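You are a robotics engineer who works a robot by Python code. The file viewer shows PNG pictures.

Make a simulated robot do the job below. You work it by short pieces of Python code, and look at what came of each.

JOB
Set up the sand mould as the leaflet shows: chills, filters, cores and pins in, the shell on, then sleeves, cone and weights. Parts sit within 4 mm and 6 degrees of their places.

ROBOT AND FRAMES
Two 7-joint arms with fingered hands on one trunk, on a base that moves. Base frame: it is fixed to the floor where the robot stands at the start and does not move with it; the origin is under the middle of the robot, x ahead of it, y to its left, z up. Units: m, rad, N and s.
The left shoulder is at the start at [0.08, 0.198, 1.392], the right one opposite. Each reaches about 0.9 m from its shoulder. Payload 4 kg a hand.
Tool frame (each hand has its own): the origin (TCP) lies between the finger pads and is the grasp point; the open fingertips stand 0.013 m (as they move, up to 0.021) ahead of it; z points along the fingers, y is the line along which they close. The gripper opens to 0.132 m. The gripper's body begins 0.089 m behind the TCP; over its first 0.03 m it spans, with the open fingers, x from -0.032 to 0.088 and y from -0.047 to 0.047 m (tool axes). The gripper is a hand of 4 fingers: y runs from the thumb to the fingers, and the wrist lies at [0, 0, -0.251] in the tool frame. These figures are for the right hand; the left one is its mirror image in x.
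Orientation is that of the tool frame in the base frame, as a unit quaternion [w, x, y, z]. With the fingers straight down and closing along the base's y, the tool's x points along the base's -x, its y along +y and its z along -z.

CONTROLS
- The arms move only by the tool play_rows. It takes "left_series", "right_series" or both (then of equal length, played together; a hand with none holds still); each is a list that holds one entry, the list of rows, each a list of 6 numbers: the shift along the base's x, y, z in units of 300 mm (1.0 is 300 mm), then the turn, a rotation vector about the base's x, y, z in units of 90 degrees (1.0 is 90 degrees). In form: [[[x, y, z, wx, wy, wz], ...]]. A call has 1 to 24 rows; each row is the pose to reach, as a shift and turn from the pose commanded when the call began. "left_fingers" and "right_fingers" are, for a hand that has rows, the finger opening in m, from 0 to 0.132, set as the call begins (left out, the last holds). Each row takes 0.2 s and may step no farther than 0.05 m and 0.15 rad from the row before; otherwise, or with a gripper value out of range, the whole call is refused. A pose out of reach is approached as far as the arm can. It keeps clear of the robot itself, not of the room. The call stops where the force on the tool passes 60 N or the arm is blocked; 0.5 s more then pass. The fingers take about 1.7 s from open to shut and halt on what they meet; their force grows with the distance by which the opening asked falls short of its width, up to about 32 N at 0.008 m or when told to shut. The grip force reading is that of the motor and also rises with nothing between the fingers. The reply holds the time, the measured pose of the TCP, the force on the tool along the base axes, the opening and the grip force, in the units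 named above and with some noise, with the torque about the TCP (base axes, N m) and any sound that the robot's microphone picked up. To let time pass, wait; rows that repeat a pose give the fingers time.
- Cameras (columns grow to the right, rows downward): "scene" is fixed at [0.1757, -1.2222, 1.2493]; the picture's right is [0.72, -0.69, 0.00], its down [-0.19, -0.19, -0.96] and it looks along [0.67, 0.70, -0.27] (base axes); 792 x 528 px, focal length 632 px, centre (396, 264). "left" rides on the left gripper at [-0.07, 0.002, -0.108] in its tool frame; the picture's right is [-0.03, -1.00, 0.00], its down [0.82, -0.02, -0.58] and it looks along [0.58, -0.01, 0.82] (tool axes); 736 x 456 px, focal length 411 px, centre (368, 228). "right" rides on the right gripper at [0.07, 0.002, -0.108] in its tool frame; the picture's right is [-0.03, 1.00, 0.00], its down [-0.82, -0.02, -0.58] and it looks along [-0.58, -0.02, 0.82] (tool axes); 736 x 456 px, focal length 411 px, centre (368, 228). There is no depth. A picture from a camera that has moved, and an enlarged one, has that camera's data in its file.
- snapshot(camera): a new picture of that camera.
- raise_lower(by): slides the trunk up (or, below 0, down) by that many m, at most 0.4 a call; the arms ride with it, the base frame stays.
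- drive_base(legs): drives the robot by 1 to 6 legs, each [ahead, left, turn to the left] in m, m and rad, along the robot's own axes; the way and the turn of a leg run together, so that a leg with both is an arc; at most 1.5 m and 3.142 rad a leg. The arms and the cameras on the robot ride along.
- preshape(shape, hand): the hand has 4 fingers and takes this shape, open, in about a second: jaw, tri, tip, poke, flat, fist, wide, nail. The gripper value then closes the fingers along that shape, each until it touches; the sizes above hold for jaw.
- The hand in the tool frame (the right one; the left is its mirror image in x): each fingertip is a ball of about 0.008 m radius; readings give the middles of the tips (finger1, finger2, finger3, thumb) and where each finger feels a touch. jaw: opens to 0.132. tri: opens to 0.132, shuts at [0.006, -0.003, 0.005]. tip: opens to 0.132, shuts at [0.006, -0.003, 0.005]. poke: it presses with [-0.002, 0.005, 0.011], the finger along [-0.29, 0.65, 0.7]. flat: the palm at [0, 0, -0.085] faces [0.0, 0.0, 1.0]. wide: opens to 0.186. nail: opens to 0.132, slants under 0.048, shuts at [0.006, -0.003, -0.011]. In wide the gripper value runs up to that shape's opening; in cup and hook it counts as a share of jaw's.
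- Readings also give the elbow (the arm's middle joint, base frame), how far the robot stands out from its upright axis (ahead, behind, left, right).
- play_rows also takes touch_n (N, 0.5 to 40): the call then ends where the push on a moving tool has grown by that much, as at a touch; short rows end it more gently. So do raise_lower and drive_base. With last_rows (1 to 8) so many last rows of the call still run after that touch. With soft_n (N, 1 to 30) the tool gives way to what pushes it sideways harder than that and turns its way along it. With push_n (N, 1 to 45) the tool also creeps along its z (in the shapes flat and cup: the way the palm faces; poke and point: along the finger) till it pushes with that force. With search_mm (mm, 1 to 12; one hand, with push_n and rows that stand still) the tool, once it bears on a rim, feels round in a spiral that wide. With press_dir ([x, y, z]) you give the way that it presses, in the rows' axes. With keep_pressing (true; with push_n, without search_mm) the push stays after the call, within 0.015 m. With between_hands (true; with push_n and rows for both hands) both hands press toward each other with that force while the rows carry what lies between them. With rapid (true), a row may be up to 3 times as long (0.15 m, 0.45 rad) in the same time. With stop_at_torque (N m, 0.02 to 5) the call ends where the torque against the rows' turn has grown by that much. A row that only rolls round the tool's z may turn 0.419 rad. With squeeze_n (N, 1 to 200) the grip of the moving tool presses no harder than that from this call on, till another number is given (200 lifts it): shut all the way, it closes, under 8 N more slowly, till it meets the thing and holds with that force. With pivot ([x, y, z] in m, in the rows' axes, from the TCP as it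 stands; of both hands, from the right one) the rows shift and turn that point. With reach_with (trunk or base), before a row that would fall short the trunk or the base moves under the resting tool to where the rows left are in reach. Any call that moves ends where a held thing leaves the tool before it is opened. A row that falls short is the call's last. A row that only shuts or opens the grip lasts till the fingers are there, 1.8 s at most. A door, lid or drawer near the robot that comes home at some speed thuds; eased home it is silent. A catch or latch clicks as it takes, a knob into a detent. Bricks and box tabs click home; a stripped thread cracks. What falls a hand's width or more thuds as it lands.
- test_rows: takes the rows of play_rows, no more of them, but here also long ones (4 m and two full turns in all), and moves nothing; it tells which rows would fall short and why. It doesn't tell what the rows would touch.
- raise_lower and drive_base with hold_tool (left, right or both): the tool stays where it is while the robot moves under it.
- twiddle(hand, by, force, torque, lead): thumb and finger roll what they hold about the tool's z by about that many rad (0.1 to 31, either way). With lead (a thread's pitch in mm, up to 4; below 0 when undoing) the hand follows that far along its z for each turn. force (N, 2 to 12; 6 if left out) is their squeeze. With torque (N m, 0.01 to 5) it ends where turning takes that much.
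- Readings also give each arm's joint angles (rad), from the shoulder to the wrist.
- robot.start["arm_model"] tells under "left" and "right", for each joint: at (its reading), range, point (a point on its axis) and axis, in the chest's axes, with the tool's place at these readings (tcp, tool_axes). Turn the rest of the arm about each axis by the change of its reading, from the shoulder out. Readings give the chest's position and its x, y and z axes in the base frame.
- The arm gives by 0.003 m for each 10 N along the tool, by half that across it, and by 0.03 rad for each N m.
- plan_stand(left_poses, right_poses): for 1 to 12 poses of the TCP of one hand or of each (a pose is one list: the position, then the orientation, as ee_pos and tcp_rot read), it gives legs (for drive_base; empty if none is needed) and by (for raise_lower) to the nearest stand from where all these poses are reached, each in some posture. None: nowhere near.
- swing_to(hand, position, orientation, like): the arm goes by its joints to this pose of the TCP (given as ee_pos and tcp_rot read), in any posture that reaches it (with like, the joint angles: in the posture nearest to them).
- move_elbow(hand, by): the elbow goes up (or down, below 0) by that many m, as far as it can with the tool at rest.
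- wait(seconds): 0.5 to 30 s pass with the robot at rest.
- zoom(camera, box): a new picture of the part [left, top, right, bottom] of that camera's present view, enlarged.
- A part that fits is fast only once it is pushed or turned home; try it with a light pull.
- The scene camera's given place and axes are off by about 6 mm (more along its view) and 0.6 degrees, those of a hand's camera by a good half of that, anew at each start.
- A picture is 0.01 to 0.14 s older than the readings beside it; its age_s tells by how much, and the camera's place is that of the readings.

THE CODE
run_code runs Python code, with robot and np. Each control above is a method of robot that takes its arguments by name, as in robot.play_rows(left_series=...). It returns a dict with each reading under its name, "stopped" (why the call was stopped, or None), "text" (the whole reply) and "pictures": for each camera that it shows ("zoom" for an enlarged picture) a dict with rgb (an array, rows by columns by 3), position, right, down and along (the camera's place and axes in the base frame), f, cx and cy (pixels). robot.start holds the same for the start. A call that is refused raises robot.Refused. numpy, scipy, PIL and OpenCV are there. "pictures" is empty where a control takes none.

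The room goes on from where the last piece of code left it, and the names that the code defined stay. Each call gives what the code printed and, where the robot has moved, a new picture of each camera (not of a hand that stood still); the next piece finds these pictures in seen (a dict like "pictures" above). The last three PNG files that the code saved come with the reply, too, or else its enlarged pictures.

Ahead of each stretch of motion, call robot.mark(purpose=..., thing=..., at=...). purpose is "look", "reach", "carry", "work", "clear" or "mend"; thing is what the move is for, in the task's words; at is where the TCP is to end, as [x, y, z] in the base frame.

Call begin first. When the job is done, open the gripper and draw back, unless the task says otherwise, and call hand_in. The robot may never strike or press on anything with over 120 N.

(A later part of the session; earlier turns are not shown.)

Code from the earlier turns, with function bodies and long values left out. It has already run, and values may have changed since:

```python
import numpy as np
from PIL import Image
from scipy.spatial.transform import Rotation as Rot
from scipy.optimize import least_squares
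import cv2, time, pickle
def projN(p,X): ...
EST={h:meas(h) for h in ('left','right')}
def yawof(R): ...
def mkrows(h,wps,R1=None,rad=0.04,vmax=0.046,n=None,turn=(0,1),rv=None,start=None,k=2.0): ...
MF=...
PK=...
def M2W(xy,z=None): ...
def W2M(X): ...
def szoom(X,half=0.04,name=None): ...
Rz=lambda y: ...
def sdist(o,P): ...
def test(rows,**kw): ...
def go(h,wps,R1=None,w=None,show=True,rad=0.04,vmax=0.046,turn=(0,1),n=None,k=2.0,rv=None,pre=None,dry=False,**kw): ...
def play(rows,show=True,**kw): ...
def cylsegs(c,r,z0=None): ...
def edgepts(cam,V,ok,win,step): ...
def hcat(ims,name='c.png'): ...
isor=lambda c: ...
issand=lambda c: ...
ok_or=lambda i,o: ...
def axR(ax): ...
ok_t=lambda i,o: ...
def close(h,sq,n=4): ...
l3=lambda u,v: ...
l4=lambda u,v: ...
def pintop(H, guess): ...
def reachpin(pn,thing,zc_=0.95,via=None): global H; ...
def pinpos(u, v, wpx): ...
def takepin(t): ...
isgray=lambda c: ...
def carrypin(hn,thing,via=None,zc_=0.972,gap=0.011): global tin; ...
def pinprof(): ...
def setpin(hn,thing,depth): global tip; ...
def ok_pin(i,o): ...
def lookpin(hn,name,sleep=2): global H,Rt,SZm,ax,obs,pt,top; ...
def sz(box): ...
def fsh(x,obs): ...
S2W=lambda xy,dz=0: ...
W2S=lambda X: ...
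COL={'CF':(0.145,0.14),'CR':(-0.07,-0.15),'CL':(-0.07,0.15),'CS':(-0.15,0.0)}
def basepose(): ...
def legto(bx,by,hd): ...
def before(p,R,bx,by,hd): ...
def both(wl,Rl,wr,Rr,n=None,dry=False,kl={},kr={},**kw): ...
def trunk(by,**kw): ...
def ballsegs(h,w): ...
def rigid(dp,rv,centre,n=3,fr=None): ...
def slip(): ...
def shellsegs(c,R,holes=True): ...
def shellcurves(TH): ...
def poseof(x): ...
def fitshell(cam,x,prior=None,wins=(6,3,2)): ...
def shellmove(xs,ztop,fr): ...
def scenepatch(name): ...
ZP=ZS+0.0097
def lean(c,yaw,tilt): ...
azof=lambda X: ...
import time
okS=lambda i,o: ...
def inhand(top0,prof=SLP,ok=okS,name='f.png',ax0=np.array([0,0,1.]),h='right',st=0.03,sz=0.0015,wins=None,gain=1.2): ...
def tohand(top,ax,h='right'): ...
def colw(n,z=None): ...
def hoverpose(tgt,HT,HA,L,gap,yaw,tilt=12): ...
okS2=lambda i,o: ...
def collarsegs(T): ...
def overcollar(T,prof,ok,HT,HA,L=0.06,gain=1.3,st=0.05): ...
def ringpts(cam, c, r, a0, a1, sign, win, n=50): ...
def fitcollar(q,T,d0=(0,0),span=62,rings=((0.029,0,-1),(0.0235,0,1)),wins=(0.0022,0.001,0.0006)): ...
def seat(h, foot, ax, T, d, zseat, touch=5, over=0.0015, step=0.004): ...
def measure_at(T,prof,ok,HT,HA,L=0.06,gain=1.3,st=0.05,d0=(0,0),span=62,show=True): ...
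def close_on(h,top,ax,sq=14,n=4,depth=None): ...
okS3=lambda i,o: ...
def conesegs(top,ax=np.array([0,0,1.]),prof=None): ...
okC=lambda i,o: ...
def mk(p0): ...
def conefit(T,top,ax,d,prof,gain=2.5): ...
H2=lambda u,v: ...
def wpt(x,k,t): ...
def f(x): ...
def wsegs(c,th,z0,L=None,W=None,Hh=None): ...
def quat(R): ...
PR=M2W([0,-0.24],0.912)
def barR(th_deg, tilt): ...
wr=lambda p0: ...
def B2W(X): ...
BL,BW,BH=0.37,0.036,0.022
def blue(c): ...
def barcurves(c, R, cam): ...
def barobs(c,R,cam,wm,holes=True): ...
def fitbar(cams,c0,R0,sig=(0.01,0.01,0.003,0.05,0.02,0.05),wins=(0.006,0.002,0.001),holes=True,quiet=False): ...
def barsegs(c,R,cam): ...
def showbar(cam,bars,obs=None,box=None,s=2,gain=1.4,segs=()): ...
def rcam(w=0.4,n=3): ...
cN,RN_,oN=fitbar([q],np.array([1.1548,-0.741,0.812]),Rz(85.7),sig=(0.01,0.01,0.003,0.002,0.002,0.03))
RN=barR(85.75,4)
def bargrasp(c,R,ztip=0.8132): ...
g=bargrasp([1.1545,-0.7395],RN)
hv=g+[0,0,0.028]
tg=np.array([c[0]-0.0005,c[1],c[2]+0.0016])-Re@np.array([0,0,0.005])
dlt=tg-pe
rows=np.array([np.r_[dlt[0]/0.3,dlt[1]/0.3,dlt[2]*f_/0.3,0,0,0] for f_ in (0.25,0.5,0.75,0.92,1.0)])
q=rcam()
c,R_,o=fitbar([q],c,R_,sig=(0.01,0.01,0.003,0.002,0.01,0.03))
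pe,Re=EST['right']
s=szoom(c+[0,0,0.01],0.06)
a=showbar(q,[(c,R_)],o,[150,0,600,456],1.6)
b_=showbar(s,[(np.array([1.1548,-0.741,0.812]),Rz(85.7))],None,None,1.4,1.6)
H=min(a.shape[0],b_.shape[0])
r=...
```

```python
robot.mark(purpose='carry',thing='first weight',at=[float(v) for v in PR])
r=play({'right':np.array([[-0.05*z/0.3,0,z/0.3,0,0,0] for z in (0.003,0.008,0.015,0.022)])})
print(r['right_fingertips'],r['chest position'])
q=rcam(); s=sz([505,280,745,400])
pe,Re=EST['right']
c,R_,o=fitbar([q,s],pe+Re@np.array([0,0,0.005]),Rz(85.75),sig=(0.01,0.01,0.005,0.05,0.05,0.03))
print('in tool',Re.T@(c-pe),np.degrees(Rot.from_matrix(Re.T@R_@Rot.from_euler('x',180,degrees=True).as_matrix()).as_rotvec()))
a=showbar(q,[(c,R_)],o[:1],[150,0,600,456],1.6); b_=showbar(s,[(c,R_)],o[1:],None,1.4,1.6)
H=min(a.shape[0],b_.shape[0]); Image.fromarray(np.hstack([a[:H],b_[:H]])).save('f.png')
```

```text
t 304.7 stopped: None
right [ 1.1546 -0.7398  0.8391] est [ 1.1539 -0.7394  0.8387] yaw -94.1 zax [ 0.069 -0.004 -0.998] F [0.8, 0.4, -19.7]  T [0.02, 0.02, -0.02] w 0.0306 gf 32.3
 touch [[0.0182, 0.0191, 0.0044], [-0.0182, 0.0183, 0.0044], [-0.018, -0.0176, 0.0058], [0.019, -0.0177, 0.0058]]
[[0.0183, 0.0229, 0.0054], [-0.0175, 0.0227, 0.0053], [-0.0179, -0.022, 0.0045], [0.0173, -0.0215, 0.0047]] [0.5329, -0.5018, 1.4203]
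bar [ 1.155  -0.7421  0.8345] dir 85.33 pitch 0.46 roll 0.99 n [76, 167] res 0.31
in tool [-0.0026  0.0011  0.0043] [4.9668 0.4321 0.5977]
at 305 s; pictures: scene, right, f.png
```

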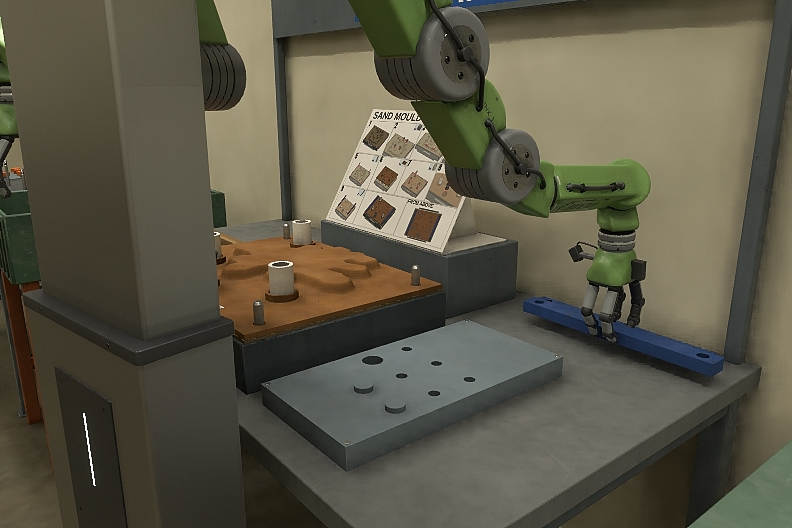

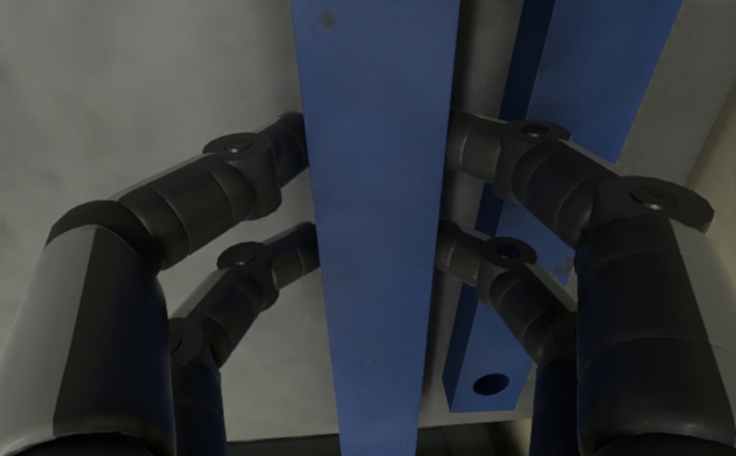

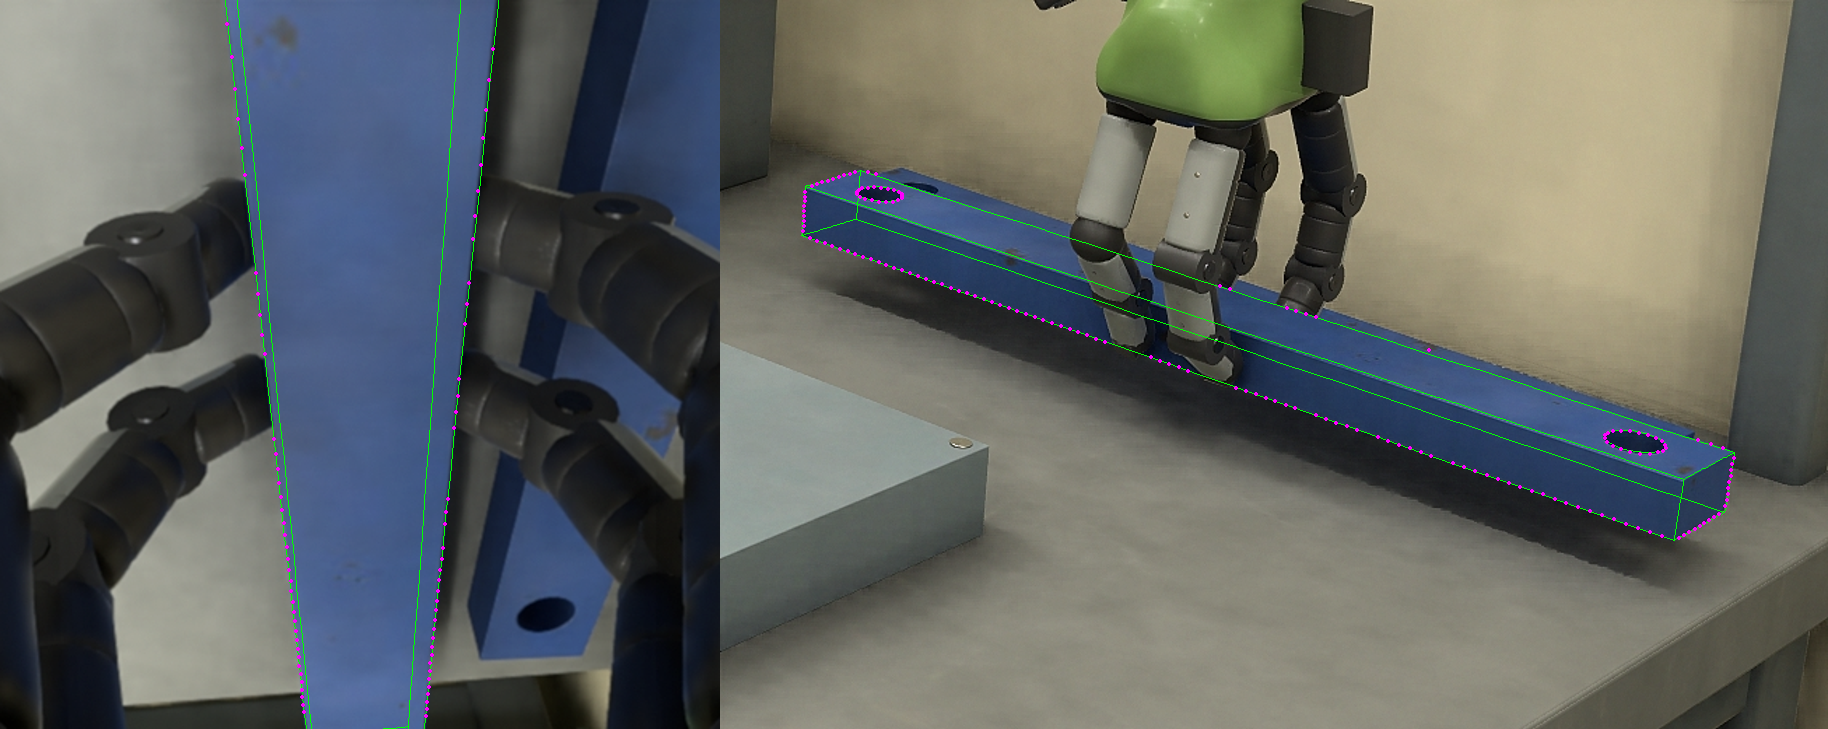

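```python
HB=(np.array([-0.0012,0.0005,0.0048]),Re.T@Rz(85.55)@Rot.from_euler('xy',[0.3,-0.2],degrees=True).as_matrix())
def barhover(side,gap,HB,off=(0,0,0)):
    cb=M2W([0,0.24*side],0.9315+gap+BH/2)+np.array(off); Rb=Rz(MF[1]+180); R=Rb@HB[1].T; return cb-R@HB[0],R
print(MF)
def sweep(rows,HB,start=None):
    p0,R0=start or EST['right']; out={}
    G=np.array([[a,b,z] for a in np.linspace(-BL/2,BL/2,38) for b in (-BW/2,BW/2) for z in (-BH/2,BH/2)])
    rr=np.vstack([np.zeros(6),rows]); t=np.linspace(0,len(rr)-1,4*len(rr)); rr=np.stack([np.interp(t,np.arange(len(rr)),rr[:,i]) for i in range(6)],1)
    obs={n:('c',colw(n,0.958),0.03 if n=='CS' else 0.021) for n in COL}
    obs.update({f'pin{a}{b}':('c',M2W([0.16*a,0.24*b],0.9315),0.008) for a in (1,-1) for b in (1,-1)})
    obs['mould']=('b',M2W([0,0],0.895),MF[1],0.205,0.275); obs['dome']=('b',M2W([0.02,0],0.92),MF[1],0.15,0.17)
    obs['leaflet']=('b',np.array([1.175,-0.228,1.2]),-5.0,0.11,0.225); obs['wall']=('b',np.array([1.39,-0.72,2.0]),-5.0,0.1,2.0)
    obs['post']=('b',np.array([1.265,-0.91,2.0]),-5.0,0.02,0.02); obs['tray']=('b',np.array([0.79,-0.615,0.845]),-5.0,0.23,0.12)
    for v in rr:
        R=Rot.from_rotvec(v[3:]*np.pi/2).as_matrix()@R0; p=p0+v[:3]*0.3; P=(G@HB[1].T+HB[0])@R.T+p
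        for k,o in obs.items(): out[k]=min(out.get(k,9),sdist(o,P).min())
    return {k:round(float(v),3) for k,v in out.items() if v<0.12}
hp,hR=barhover(-1,0.012,HB); print(hp,yawof(hR),hR[:,2])
p0=EST['right'][0]
wps=[p0+[-0.03,0.003,0.075],np.array([1.0,-0.68,0.975]),np.array([0.84,-0.53,0.985]),hp+[0,-0.012,0.018],hp]
rows=mkrows('right',wps,hR,rad=0.09,vmax=0.032,turn=(0.16,0.9),k=3.0); print(len(rows),sweep(rows,HB),test({'right':rows}))
print(np.linalg.norm(np.diff(np.vstack([np.zeros(3),rows[:,:3]*0.3]),axis=0),axis=1).round(3),np.linalg.norm(np.diff(np.vstack([np.zeros(3),rows[:,3:]*np.pi/2]),axis=0),axis=1).round(3))
```

```text
[array([ 0.8256, -0.1917]), np.float64(-4.680623583617124)]
[ 0.8048 -0.4317  0.9592] -4.2976451141562615 [ 0.0089  0.0741 -0.9972]
20 {'CR': 0.05, 'pin1-1': 0.016, 'pin-1-1': 0.016, 'mould': 0.048, 'dome': 0.057, 'leaflet': 0.048, 'wall': 0.113, 'post': 0.085, 'tray': 0.077} True
[0.008 0.019 0.029 0.031 0.031 0.031 0.031 0.031 0.031 0.031 0.031 0.031 0.031 0.031 0.031 0.031 0.031 0.027 0.017 0.006] [0.    0.    0.    0.002 0.122 0.122 0.122 0.122 0.122 0.122 0.122 0.122 0.122 0.122 0.122 0.122 0.105 0.    0.    0.   ]
at 305 s; pictures: scene
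```

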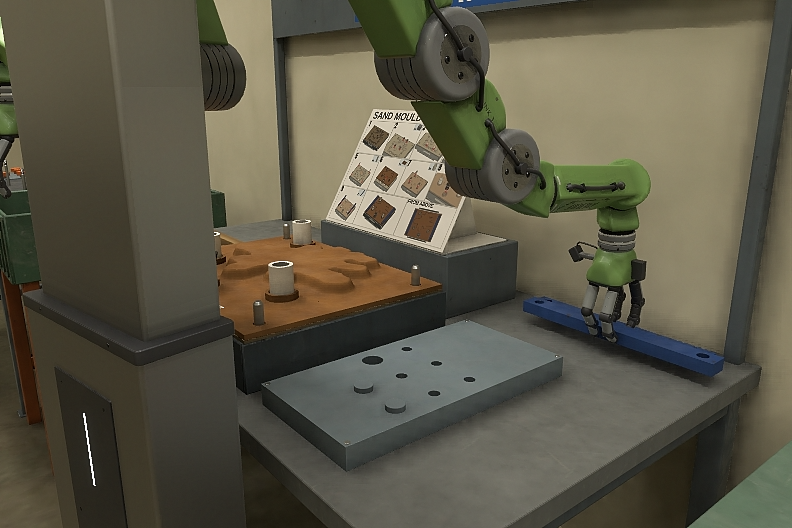

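```python
def smoothrot(rows,n=2):
    rows=rows.copy(); W=np.vstack([np.zeros((1,3)),rows[:,3:]])
    for i in range(n): W[1:-1]=0.25*W[:-2]+0.5*W[1:-1]+0.25*W[2:]
    rows[:,3:]=W[1:]; return rows
rows=smoothrot(rows); print(sweep(rows,HB)); assert test({'right':rows})
r=play({'right':rows})
print(r['right_fingertips'],r['chest position'],r['right_joint angles'])
```

```text
{'CR': 0.05, 'pin1-1': 0.016, 'pin-1-1': 0.016, 'mould': 0.048, 'dome': 0.057, 'leaflet': 0.05, 'wall': 0.113, 'post': 0.085, 'tray': 0.077}
t 309.3 stopped: None
right [ 0.8019 -0.4301  0.9593] est [ 0.8039 -0.4312  0.9593] yaw -4.7 zax [ 0.007  0.076 -0.997] F [-0.2, -0.1, -20.6]  T [0.02, 0.02, 0.01] w 0.0303 gf 32.2
 touch [[0.0176, 0.0189, 0.0046], [-0.018, 0.0177, 0.0036], [-0.0182, -0.0177, 0.0054], [0.0191, -0.0167, 0.0053]]
[[0.0183, 0.0229, 0.0054], [-0.0175, 0.0227, 0.0053], [-0.0179, -0.022, 0.0045], [0.0173, -0.0215, 0.0047]] [0.5295, -0.4994, 1.4195] [-0.845, -0.25, 0.342, 1.984, 2.044, 2.69, 1.482]
at 309 s; pictures: scene, right
```

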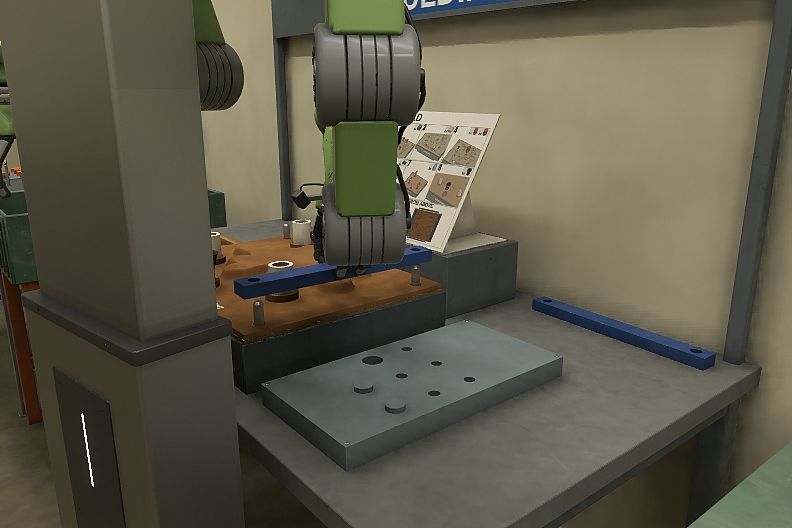

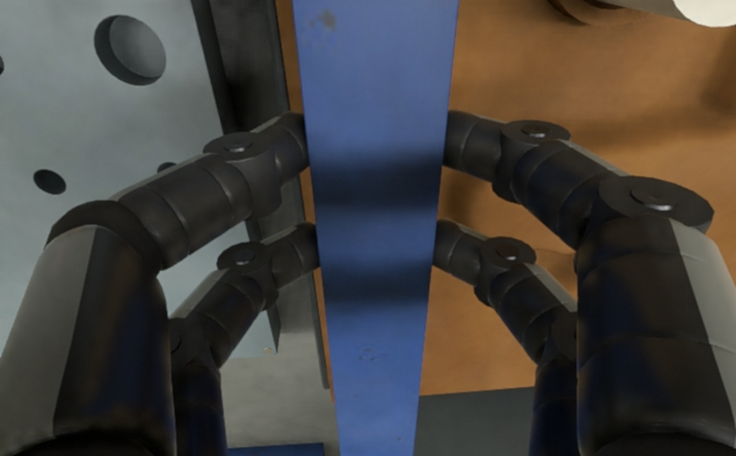

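```python
time.sleep(1.5)
print(PK if len(str(PK))<1500 else {k:PK[k] for k in PK if k.startswith('p')})
def pinsegs(side):
    S=[]
    for a in (1,-1):
        X=M2W([0.16*a,0.24*side],0.9315); S+=cylsegs(X,0.0045)+cylsegs(X-[0,0,0.005],0.008,ZP)
    return S
def ends(side,z=0.935): return [szoom(M2W([0.16*a,0.24*side],z),0.045) for a in (-1,1)]
s1,s2=ends(-1); q=rcam(); pe,Re=EST['right']
c,R_,o=fitbar([s1,s2],pe+Re@HB[0],Re@HB[1],sig=(0.005,0.005,0.003,0.03,0.02,0.02))
def barrep(c,R_,side):
    for a in (-1,1):
        hb=c+R_@np.array([-0.16*a,0,-BH/2]); m=np.array(W2M(hb))[:2]; print('hole',a,'off (x,y) mm',((m-[0.16*a,0.24*side])*1000).round(1),'above pin',round((hb[2]-0.9315)*1000,1),'above plate',round((hb[2]-ZP)*1000,1))
barrep(c,R_,-1)
a=showbar(s1,[(c,R_)],o[:1],None,1.3,1.5,pinsegs(-1)); b_=showbar(s2,[(c,R_)],o[1:],None,1.3,1.5,pinsegs(-1))
Image.fromarray(np.hstack([a,b_])).save('f.png')
c2,R2_,o2=fitbar([q],pe+Re@HB[0],Re@HB[1],sig=(0.003,0.003,0.003,0.01,0.02,0.02)); barrep(c2,R2_,-1)
```

```text
{'c1': (-0.02125, -0.06), 'c2': (-0.03375, 0.0775), 'c3': (0.15875, 0.0125), 'c4': (0.15625, -0.085), 'f1': (-0.15, -0.08), 'f2': (-0.15, 0.08), 'pNR': (-0.16, -0.24), 'pNL': (-0.16, 0.24), 'pFR': (0.16, -0.24), 'pFL': (0.16, 0.24), 'big': (0.0752, 0.0), 'small': (0.0287, 0.1665)}
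bar [ 0.8066 -0.4255  0.9516] dir 173.97 pitch 0.29 roll -1.67 n [109, 85] res 0.2
hole -1 off (x,y) mm [0.2 9.5] above pin 10.0 above plate 46.3
hole 1 off (x,y) mm [0.1 2. ] above pin 8.3 above plate 44.7
bar [ 0.8052 -0.4302  0.9527] dir 174.68 pitch 0.38 roll -0.03 n [92] res 0.24
hole -1 off (x,y) mm [-1.   2.5] above pin 11.3 above plate 47.6
hole 1 off (x,y) mm [-1.  -1.1] above pin 9.1 above plate 45.5
at 309 s; pictures: none, as the robot has not moved
```

View /workdir/runs/start0/f.png

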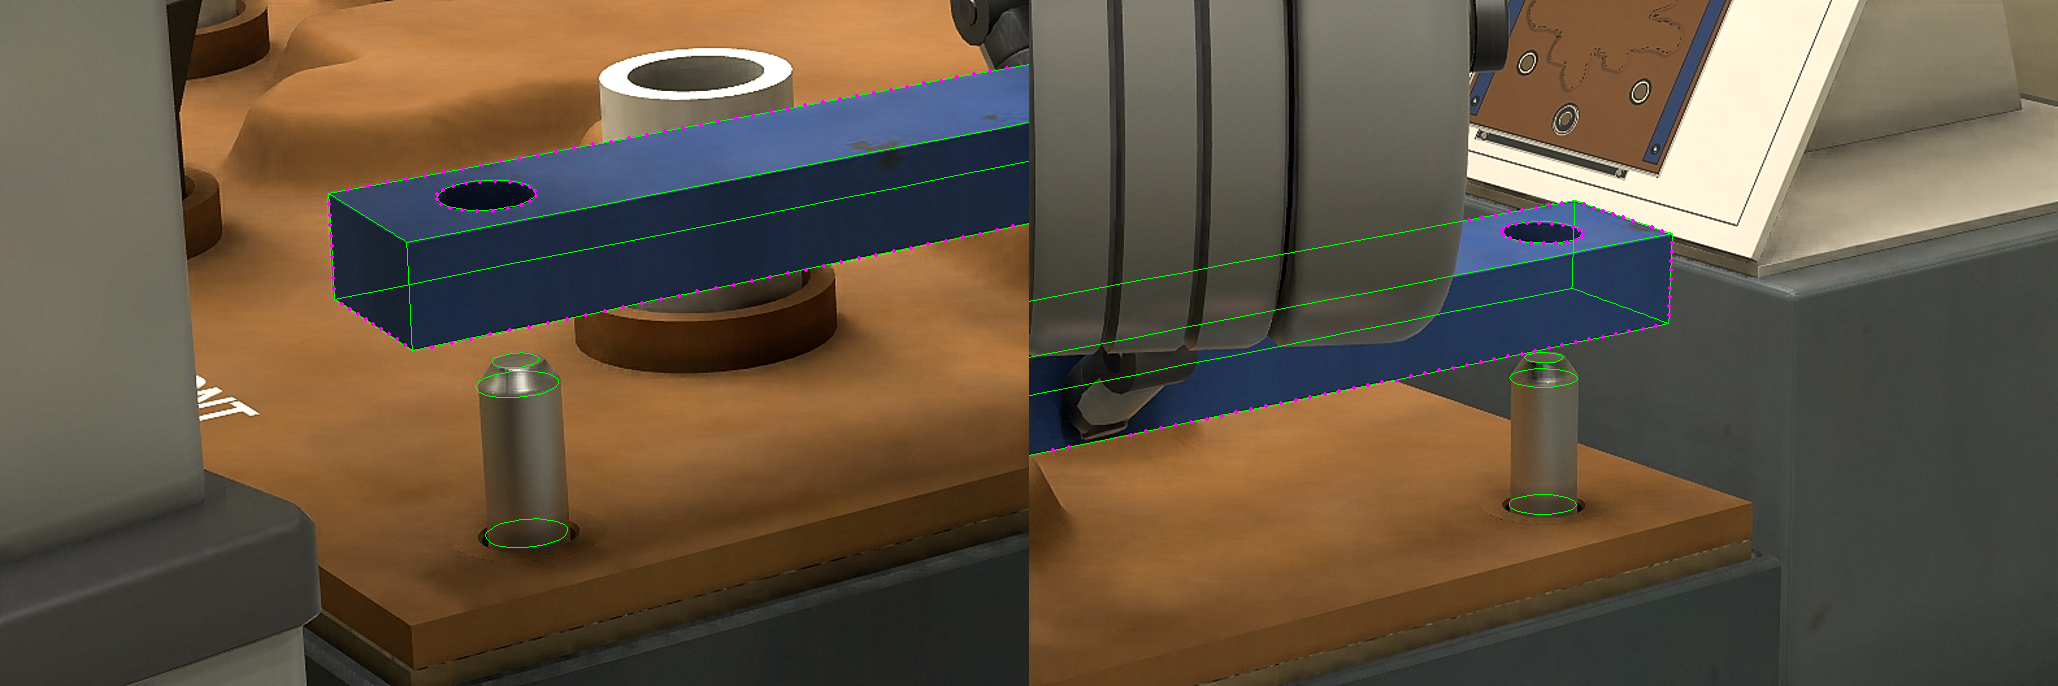

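```python
SHOFF=np.array([0,-0.0007])
def orange(c): return (c[...,0]-c[...,2])/(c.sum(-1)+25)
def shelledges(cam,wm,side):
    img=cv2.GaussianBlur(cam['rgb'].astype(np.float32),(0,0),0.7); Hh,Ww=img.shape[:2]; res=[]
    E=[(np.array([x,0.27*side]),np.array([1.,0]),np.array([0,1.*side])) for x in np.linspace(-0.195,0.195,100)]+[(np.array([0.2,y*side]),np.array([0,1.]),np.array([1.,0])) for y in np.linspace(0.05,0.265,70)]
    for m,t_,n_ in E:
        X=M2W(m+SHOFF,ZP); dep=(X-cam['position'])@cam['along']
        if dep<0.04: continue
        uv=projN(cam,X); sc=cam['f']/dep; win=max(1.5,wm*sc)
        if not(win+6<uv[0]<Ww-win-6 and win+6<uv[1]<Hh-win-6): continue
        tt=projN(cam,M2W(m+SHOFF+t_*1e-3,ZP))-uv; n=np.array([tt[1],-tt[0]])/np.linalg.norm(tt); n*=np.sign(n@(projN(cam,M2W(m+SHOFF+n_*1e-3,ZP))-uv))
        t=np.arange(-np.ceil(win)-4,np.ceil(win)+4.01,0.5); G=(uv+t[:,None]*n-0.5).astype(np.float32)[None]
        pr=cv2.remap(img,G[...,0],G[...,1],cv2.INTER_LINEAR)[0]; og=orange(pr); g=pr[:,0]-pr[:,2]; dd=g[:-2]-g[2:]; best=None
        for k in range(7,len(t)-9):
            if dd[k]>=dd[k-1] and dd[k]>dd[k+1] and dd[k]>3 and og[k-4:k-2].mean()>0.2 and -0.06<og[k+6:k+9].mean()<0.17 and (best is None or dd[k]>dd[best]): best=k
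        if best is not None:
            den=dd[best-1]-2*dd[best]+dd[best+1]; sub=0.25*(dd[best-1]-dd[best+1])/den if den<0 else 0
            res.append((X,n,uv+(t[best+1]+sub)*n,sc))
    return [np.array(v) for v in zip(*res)]
def movecam(q,y,piv):
    D=Rot.from_rotvec(y[3:]).as_matrix(); o=dict(q); o['position']=piv+D@(q['position']-piv)+y[:3]
    for k in ('right','down','along'): o[k]=D@q[k]
    return o
def jointbar(qs,scs,c0,R0,side,wins=(0.006,0.003,0.0012,0.001),sr=0.007):
    piv=EST['right'][0]; un=lambda x:(c0+x[:3],R0@Rot.from_rotvec(x[3:6]).as_matrix(),[movecam(q,x[6:],piv) for q in qs]); x=np.zeros(12)
    sig=np.array([0.006,0.006,0.005,0.02,0.03,0.03,0.003,0.003,0.002,sr,sr,sr*1.5])
    for it,wm in enumerate(wins):
        c,R,qq=un(x); ob=[[np.array(v) for v in zip(*barobs(c,R,cam,wm))] for cam in qq+scs]; se=[shelledges(q,wm,side) for q in qq]
        def f(x):
            c,R,qq=un(x); out=[]
            for cam,o in zip(qq+scs,ob):
                if o: P,n,uv,sc=o; out.append(((projN(cam,P@R.T+c)-uv)*n).sum(1)/np.maximum(0.3,0.0002*sc)*min(1,(30/len(P))**0.5))
            for cam,o in zip(qq,se):
                if o: X,n,uv,sc=o; out.append(((projN(cam,X)-uv)*n).sum(1)/np.maximum(0.3,0.0002*sc)*min(1,(30/len(X))**0.5))
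            return np.concatenate(out+[x/sig])
        sol=least_squares(f,x,x_scale=0.001,loss='cauchy' if it else 'soft_l1'); x=sol.x
    c,R,qq=un(x); print('bar',c,'dir err %.2f'%((np.degrees(np.arctan2(R[1,0],R[0,0]))-MF[1])%360-180),'pitch %.2f roll %.2f'%(np.degrees(np.arcsin(R[2,0])),np.degrees(np.arcsin(R[2,1]))),'cam',x[6:9].round(4),np.degrees(x[9:]).round(2),'n',[len(o[0]) if o else 0 for o in ob+se],'res',np.median(np.abs(sol.fun)).round(2))
    print('sd mm',(np.sqrt(np.diag(np.linalg.inv(sol.jac.T@sol.jac)))[:6]*1000).round(2))
    barrep(c,R,side); return c,R,qq,ob,se,x[6:]
c,R_,qq,ob,se,y=jointbar([q],[s1,s2],pe+Re@HB[0],Re@HB[1],-1)
def showjoint(c,R_,qq,ob,se,scs,side,name='j.png'):
    edge=[[M2W(np.array(m)+SHOFF,ZP) for m in [(x,0.27*side) for x in np.linspace(-0.05,0.2,10)]+[(0.2,0.1*side)]]]
    a=showbar(qq[0],[(c,R_)],ob[:1]+se[:1],None,2.2,1.5,edge+collarsegs(colw('CR' if side<0 else 'CL'))+collarsegs(colw('CF'))*(side>0))
    b_=np.hstack([showbar(s,[(c,R_)],[o],None,1.02,1.5,pinsegs(side)) for s,o in zip(scs,ob[len(qq):])]); W=min(a.shape[1],b_.shape[1])
    Image.fromarray(np.vstack([a[:,:W],b_[:,:W]])).save(name)
showjoint(c,R_,qq,ob,se,[s1,s2],-1)
```

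```text
bar [ 0.8026 -0.4312  0.9537] dir err -0.70 pitch 0.51 roll -1.17 cam [-0.003  -0.0012  0.001 ] [-0.08 -0.08 -0.12] n [92, 109, 85, 68] res 0.2
sd mm [0.19 0.23 0.09 2.73 0.38 0.88]
hole -1 off (x,y) mm [-3.5  1.6] above pin 12.6 above plate 49.0
hole 1 off (x,y) mm [-3.5 -2.3] above pin 9.8 above plate 46.1
at 309 s; pictures: j.png
```

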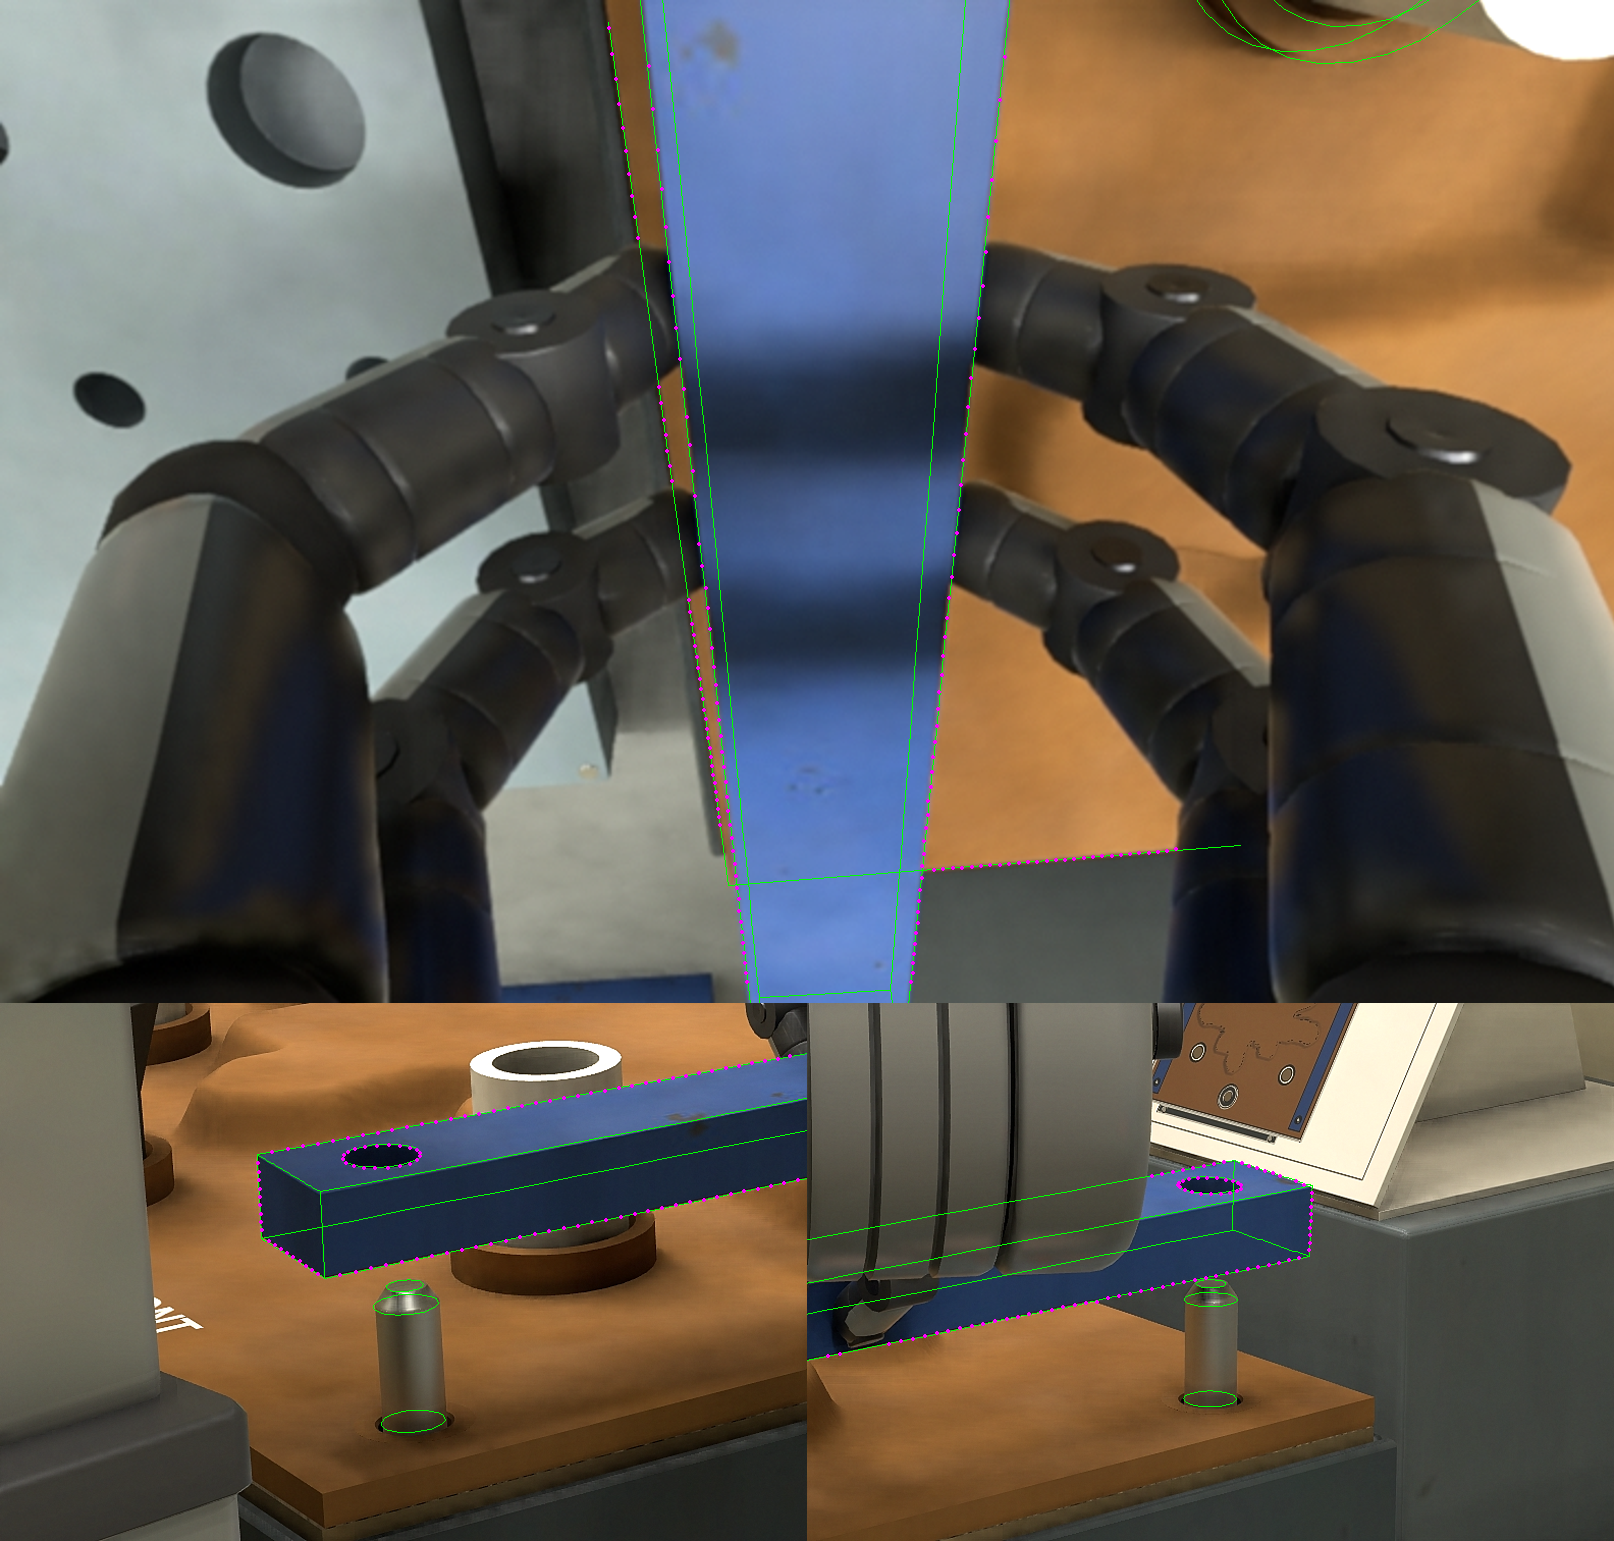

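```python
def barset(c,R_,y,side,zend,touch=8,off=(0.0002,0.0),fast=0.005):
    p0,R0_=EST['right']; ptrue=p0+y[:3]                      # TCP in the pictures' frame
    D=Rz(MF[1]+180)@R_.T; rv=Rot.from_matrix(D).as_rotvec(); c1=ptrue+D@(c-ptrue)
    tgt=M2W(np.array([0,0.24*side])+off,c[2]); sh=tgt-c1
    gap=c[2]-BH/2-0.9315; tot=c[2]-BH/2-zend
    zs=[gap*0.3,gap*0.6,gap-0.001] if gap>0.006 else [0.0005]
    n=int(np.ceil((tot-zs[-1])/fast)); zs+=list(np.linspace(zs[-1],tot,n+1)[1:])
    rows=np.array([np.r_[(sh-[0,0,z])/0.3,rv/(np.pi/2)] for z in zs]); print('shift',sh,'turn',np.degrees(rv).round(2),len(rows))
    r=play({'right':rows},touch_n=touch); print('went down',round(p0[2]+sh[2]-EST['right'][0][2],4),'of',round(tot,4)); return r
HB=(Re.T@(c-y[:3]-pe),Re.T@Rot.from_rotvec(-y[3:]).as_matrix()@R_); print(HB[0])
r=barset(c,R_,y,-1,ZP+0.0005)
s1,s2=ends(-1,0.915); q=rcam(); pe,Re=EST['right']
c,R_,qq,ob,se,y=jointbar([q],[s1,s2],pe+Re@HB[0]+y[:3],Re@HB[1],-1)
showjoint(c,R_,qq,ob,se,[s1,s2],-1)
```

```text
[-0.0016  0.0007  0.0067]
shift [0.0036 0.0004 0.    ] turn [-1.21 -0.41  0.7 ] 11
t 311.9 stopped: None
right [ 0.8073 -0.4303  0.9119] est [ 0.8075 -0.4306  0.9121] yaw -3.9 zax [ 0.014  0.054 -0.998] F [-3.8, 0.3, -19.1]  T [0.01, 0.02, -0.02] w 0.0303 gf 32.1
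 touch [[0.0175, 0.0184, 0.0055], [-0.0179, 0.018, 0.0039], [-0.0181, -0.0184, 0.0049], [0.0192, -0.0167, 0.0052]]
went down 0.0472 of 0.0471
bar [ 0.8091 -0.4296  0.9064] dir err -0.07 pitch 0.09 roll -0.08 cam [-0.     -0.0002  0.0009] [-4.78  0.36 -0.09] n [93, 79, 89, 46] res 0.11
sd mm [0.51 0.68 0.29 2.59 0.53 1.2 ]
hole -1 off (x,y) mm [2.9 1.7] above pin -35.9 above plate 0.5
hole 1 off (x,y) mm [2.9 1.4] above pin -36.3 above plate 0.0
at 312 s; pictures: scene, right, j.png
```

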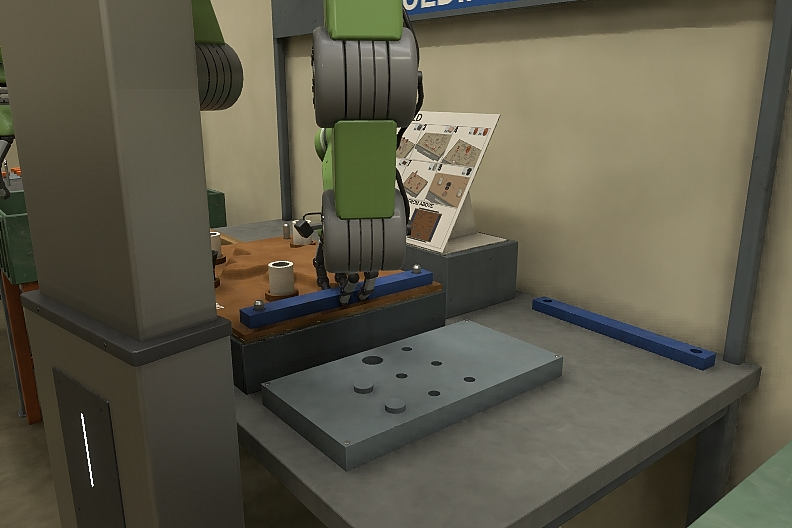

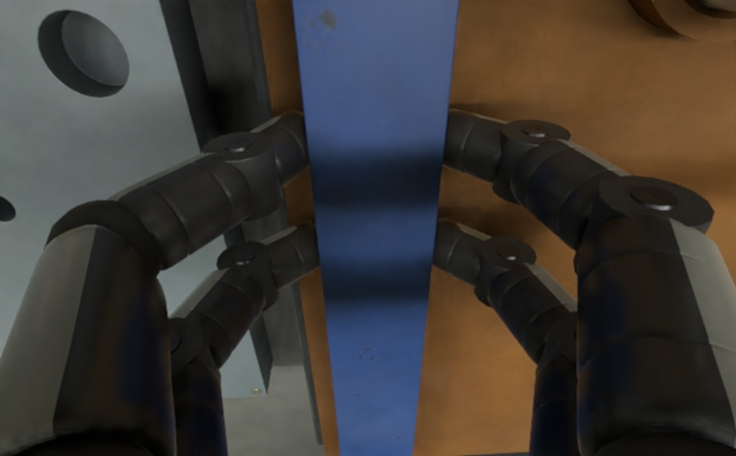

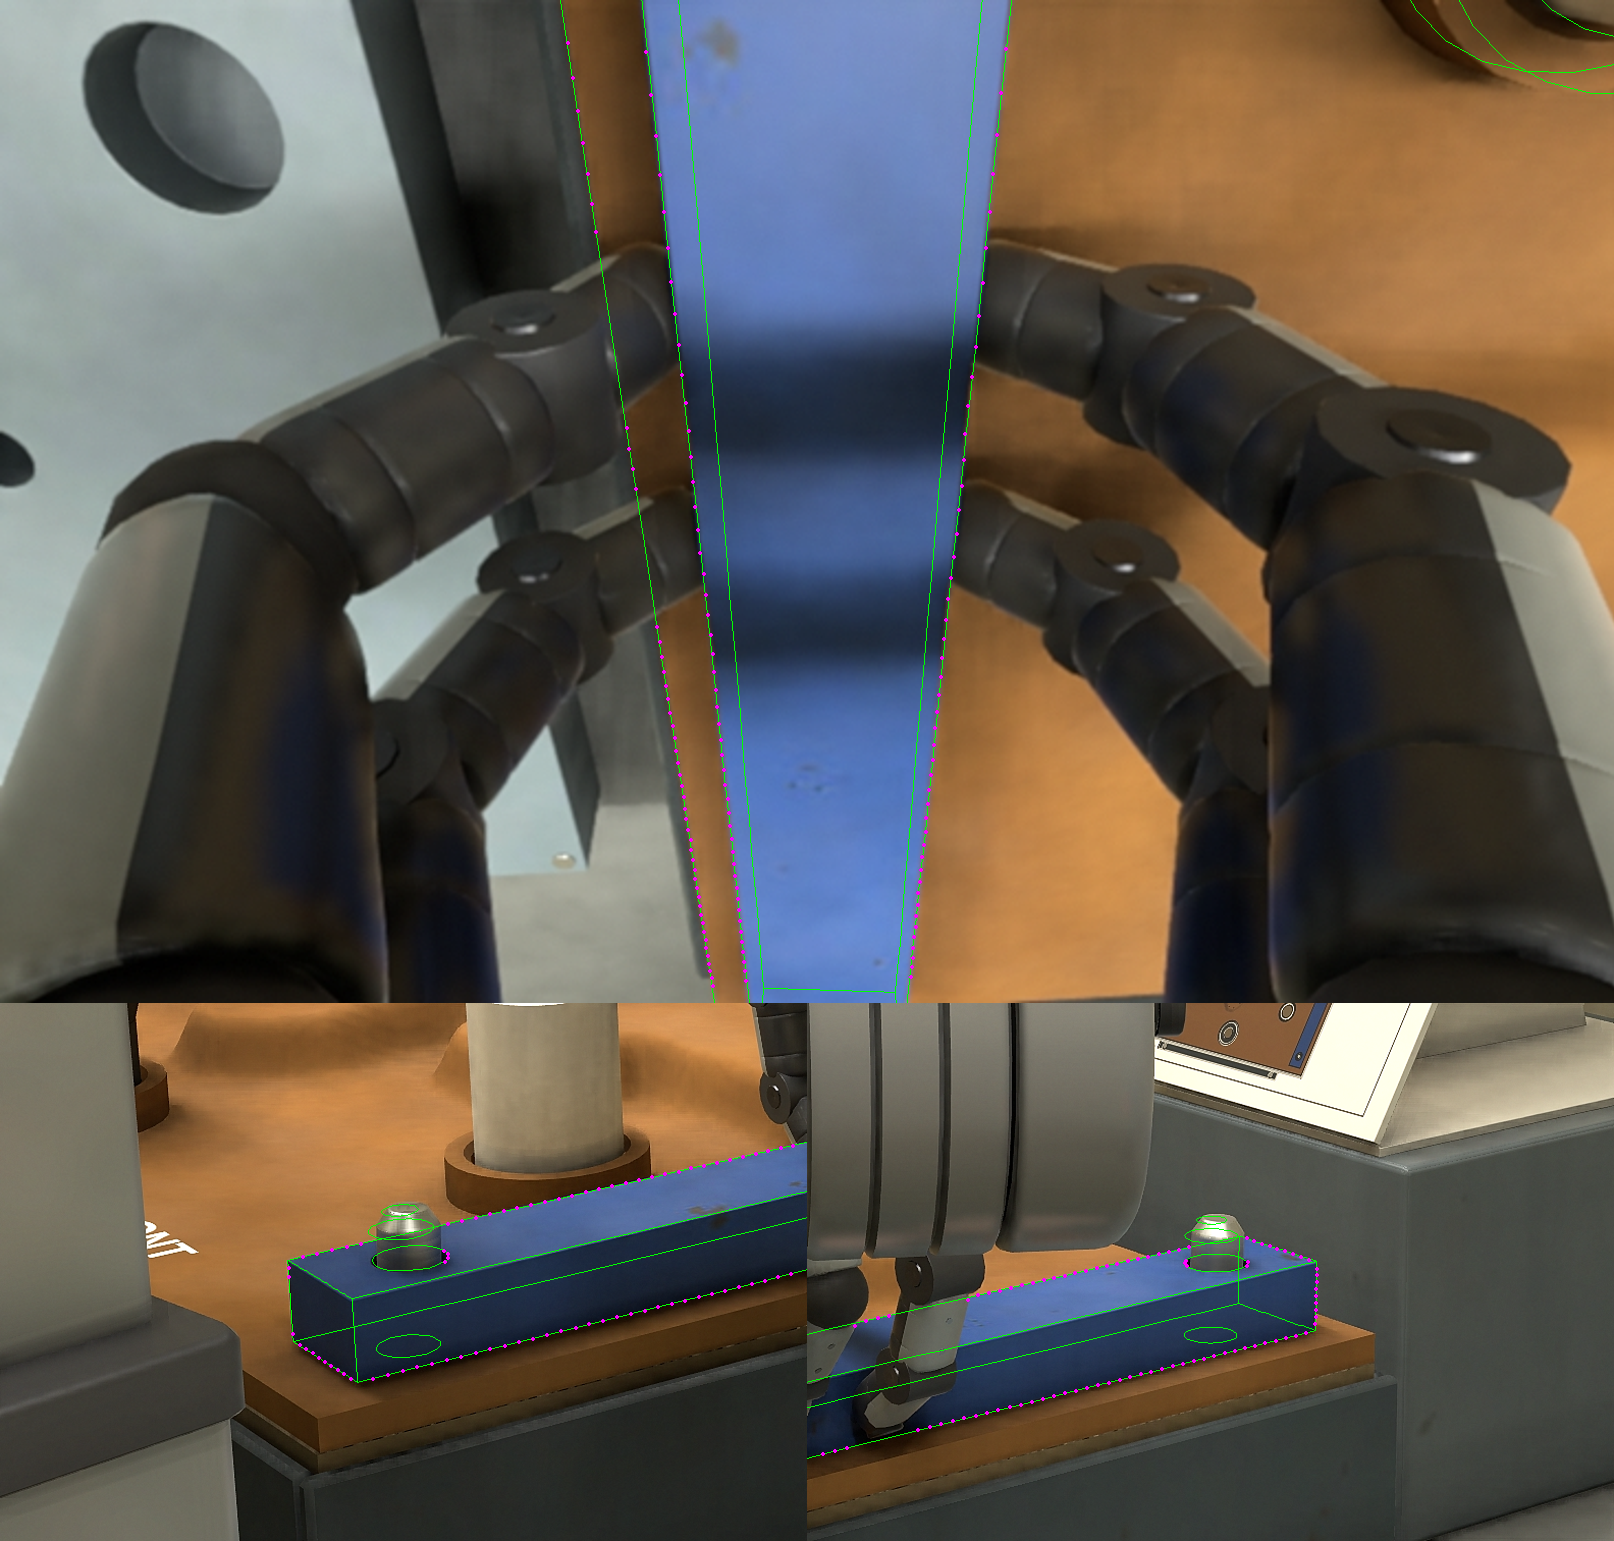

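```python
r=play({'right':np.array([[-0.0018/0.3,-0.0002/0.3,-0.0008/0.3,0,0,0],[-0.0018/0.3,-0.0002/0.3,-0.003/0.3,0,0,0]])})
s1,s2=ends(-1,0.915)
c,R_,o=fitbar([s1,s2],M2W([0,-0.24],ZP+BH/2),Rz(MF[1]+180),sig=(0.003,0.003,0.0002,0.002,0.001,0.01)); barrep(c,R_,-1)
a=showbar(s1,[(c,R_)],o[:1],[200,130,600,450],2.4,1.5,pinsegs(-1)); b_=showbar(s2,[(c,R_)],o[1:],[200,130,600,450],2.4,1.5,pinsegs(-1))
Image.fromarray(np.hstack([a,b_])).save('k.png')
```

```text
t 312.7 stopped: None
right [ 0.8055 -0.4294  0.9117] est [ 0.8056 -0.4304  0.9099] yaw -3.9 zax [ 0.016  0.051 -0.999] F [1.8, 0.2, -13.6]  T [-0.08, 0.04, 0.0] w 0.0304 gf 31.4
 touch [[0.0177, 0.0187, 0.0048], [-0.0173, 0.0182, 0.0036], [-0.0185, -0.0176, 0.0055], [0.0189, -0.0168, 0.0051]]
bar [ 0.8081 -0.4304  0.9053] dir 175.27 pitch -0.01 roll 0.20 n [79, 86] res 0.09
hole -1 off (x,y) mm [2.1 0.8] above pin -37.2 above plate -0.9
hole 1 off (x,y) mm [2.1 0.5] above pin -37.2 above plate -0.8
at 313 s; pictures: scene, k.png
```

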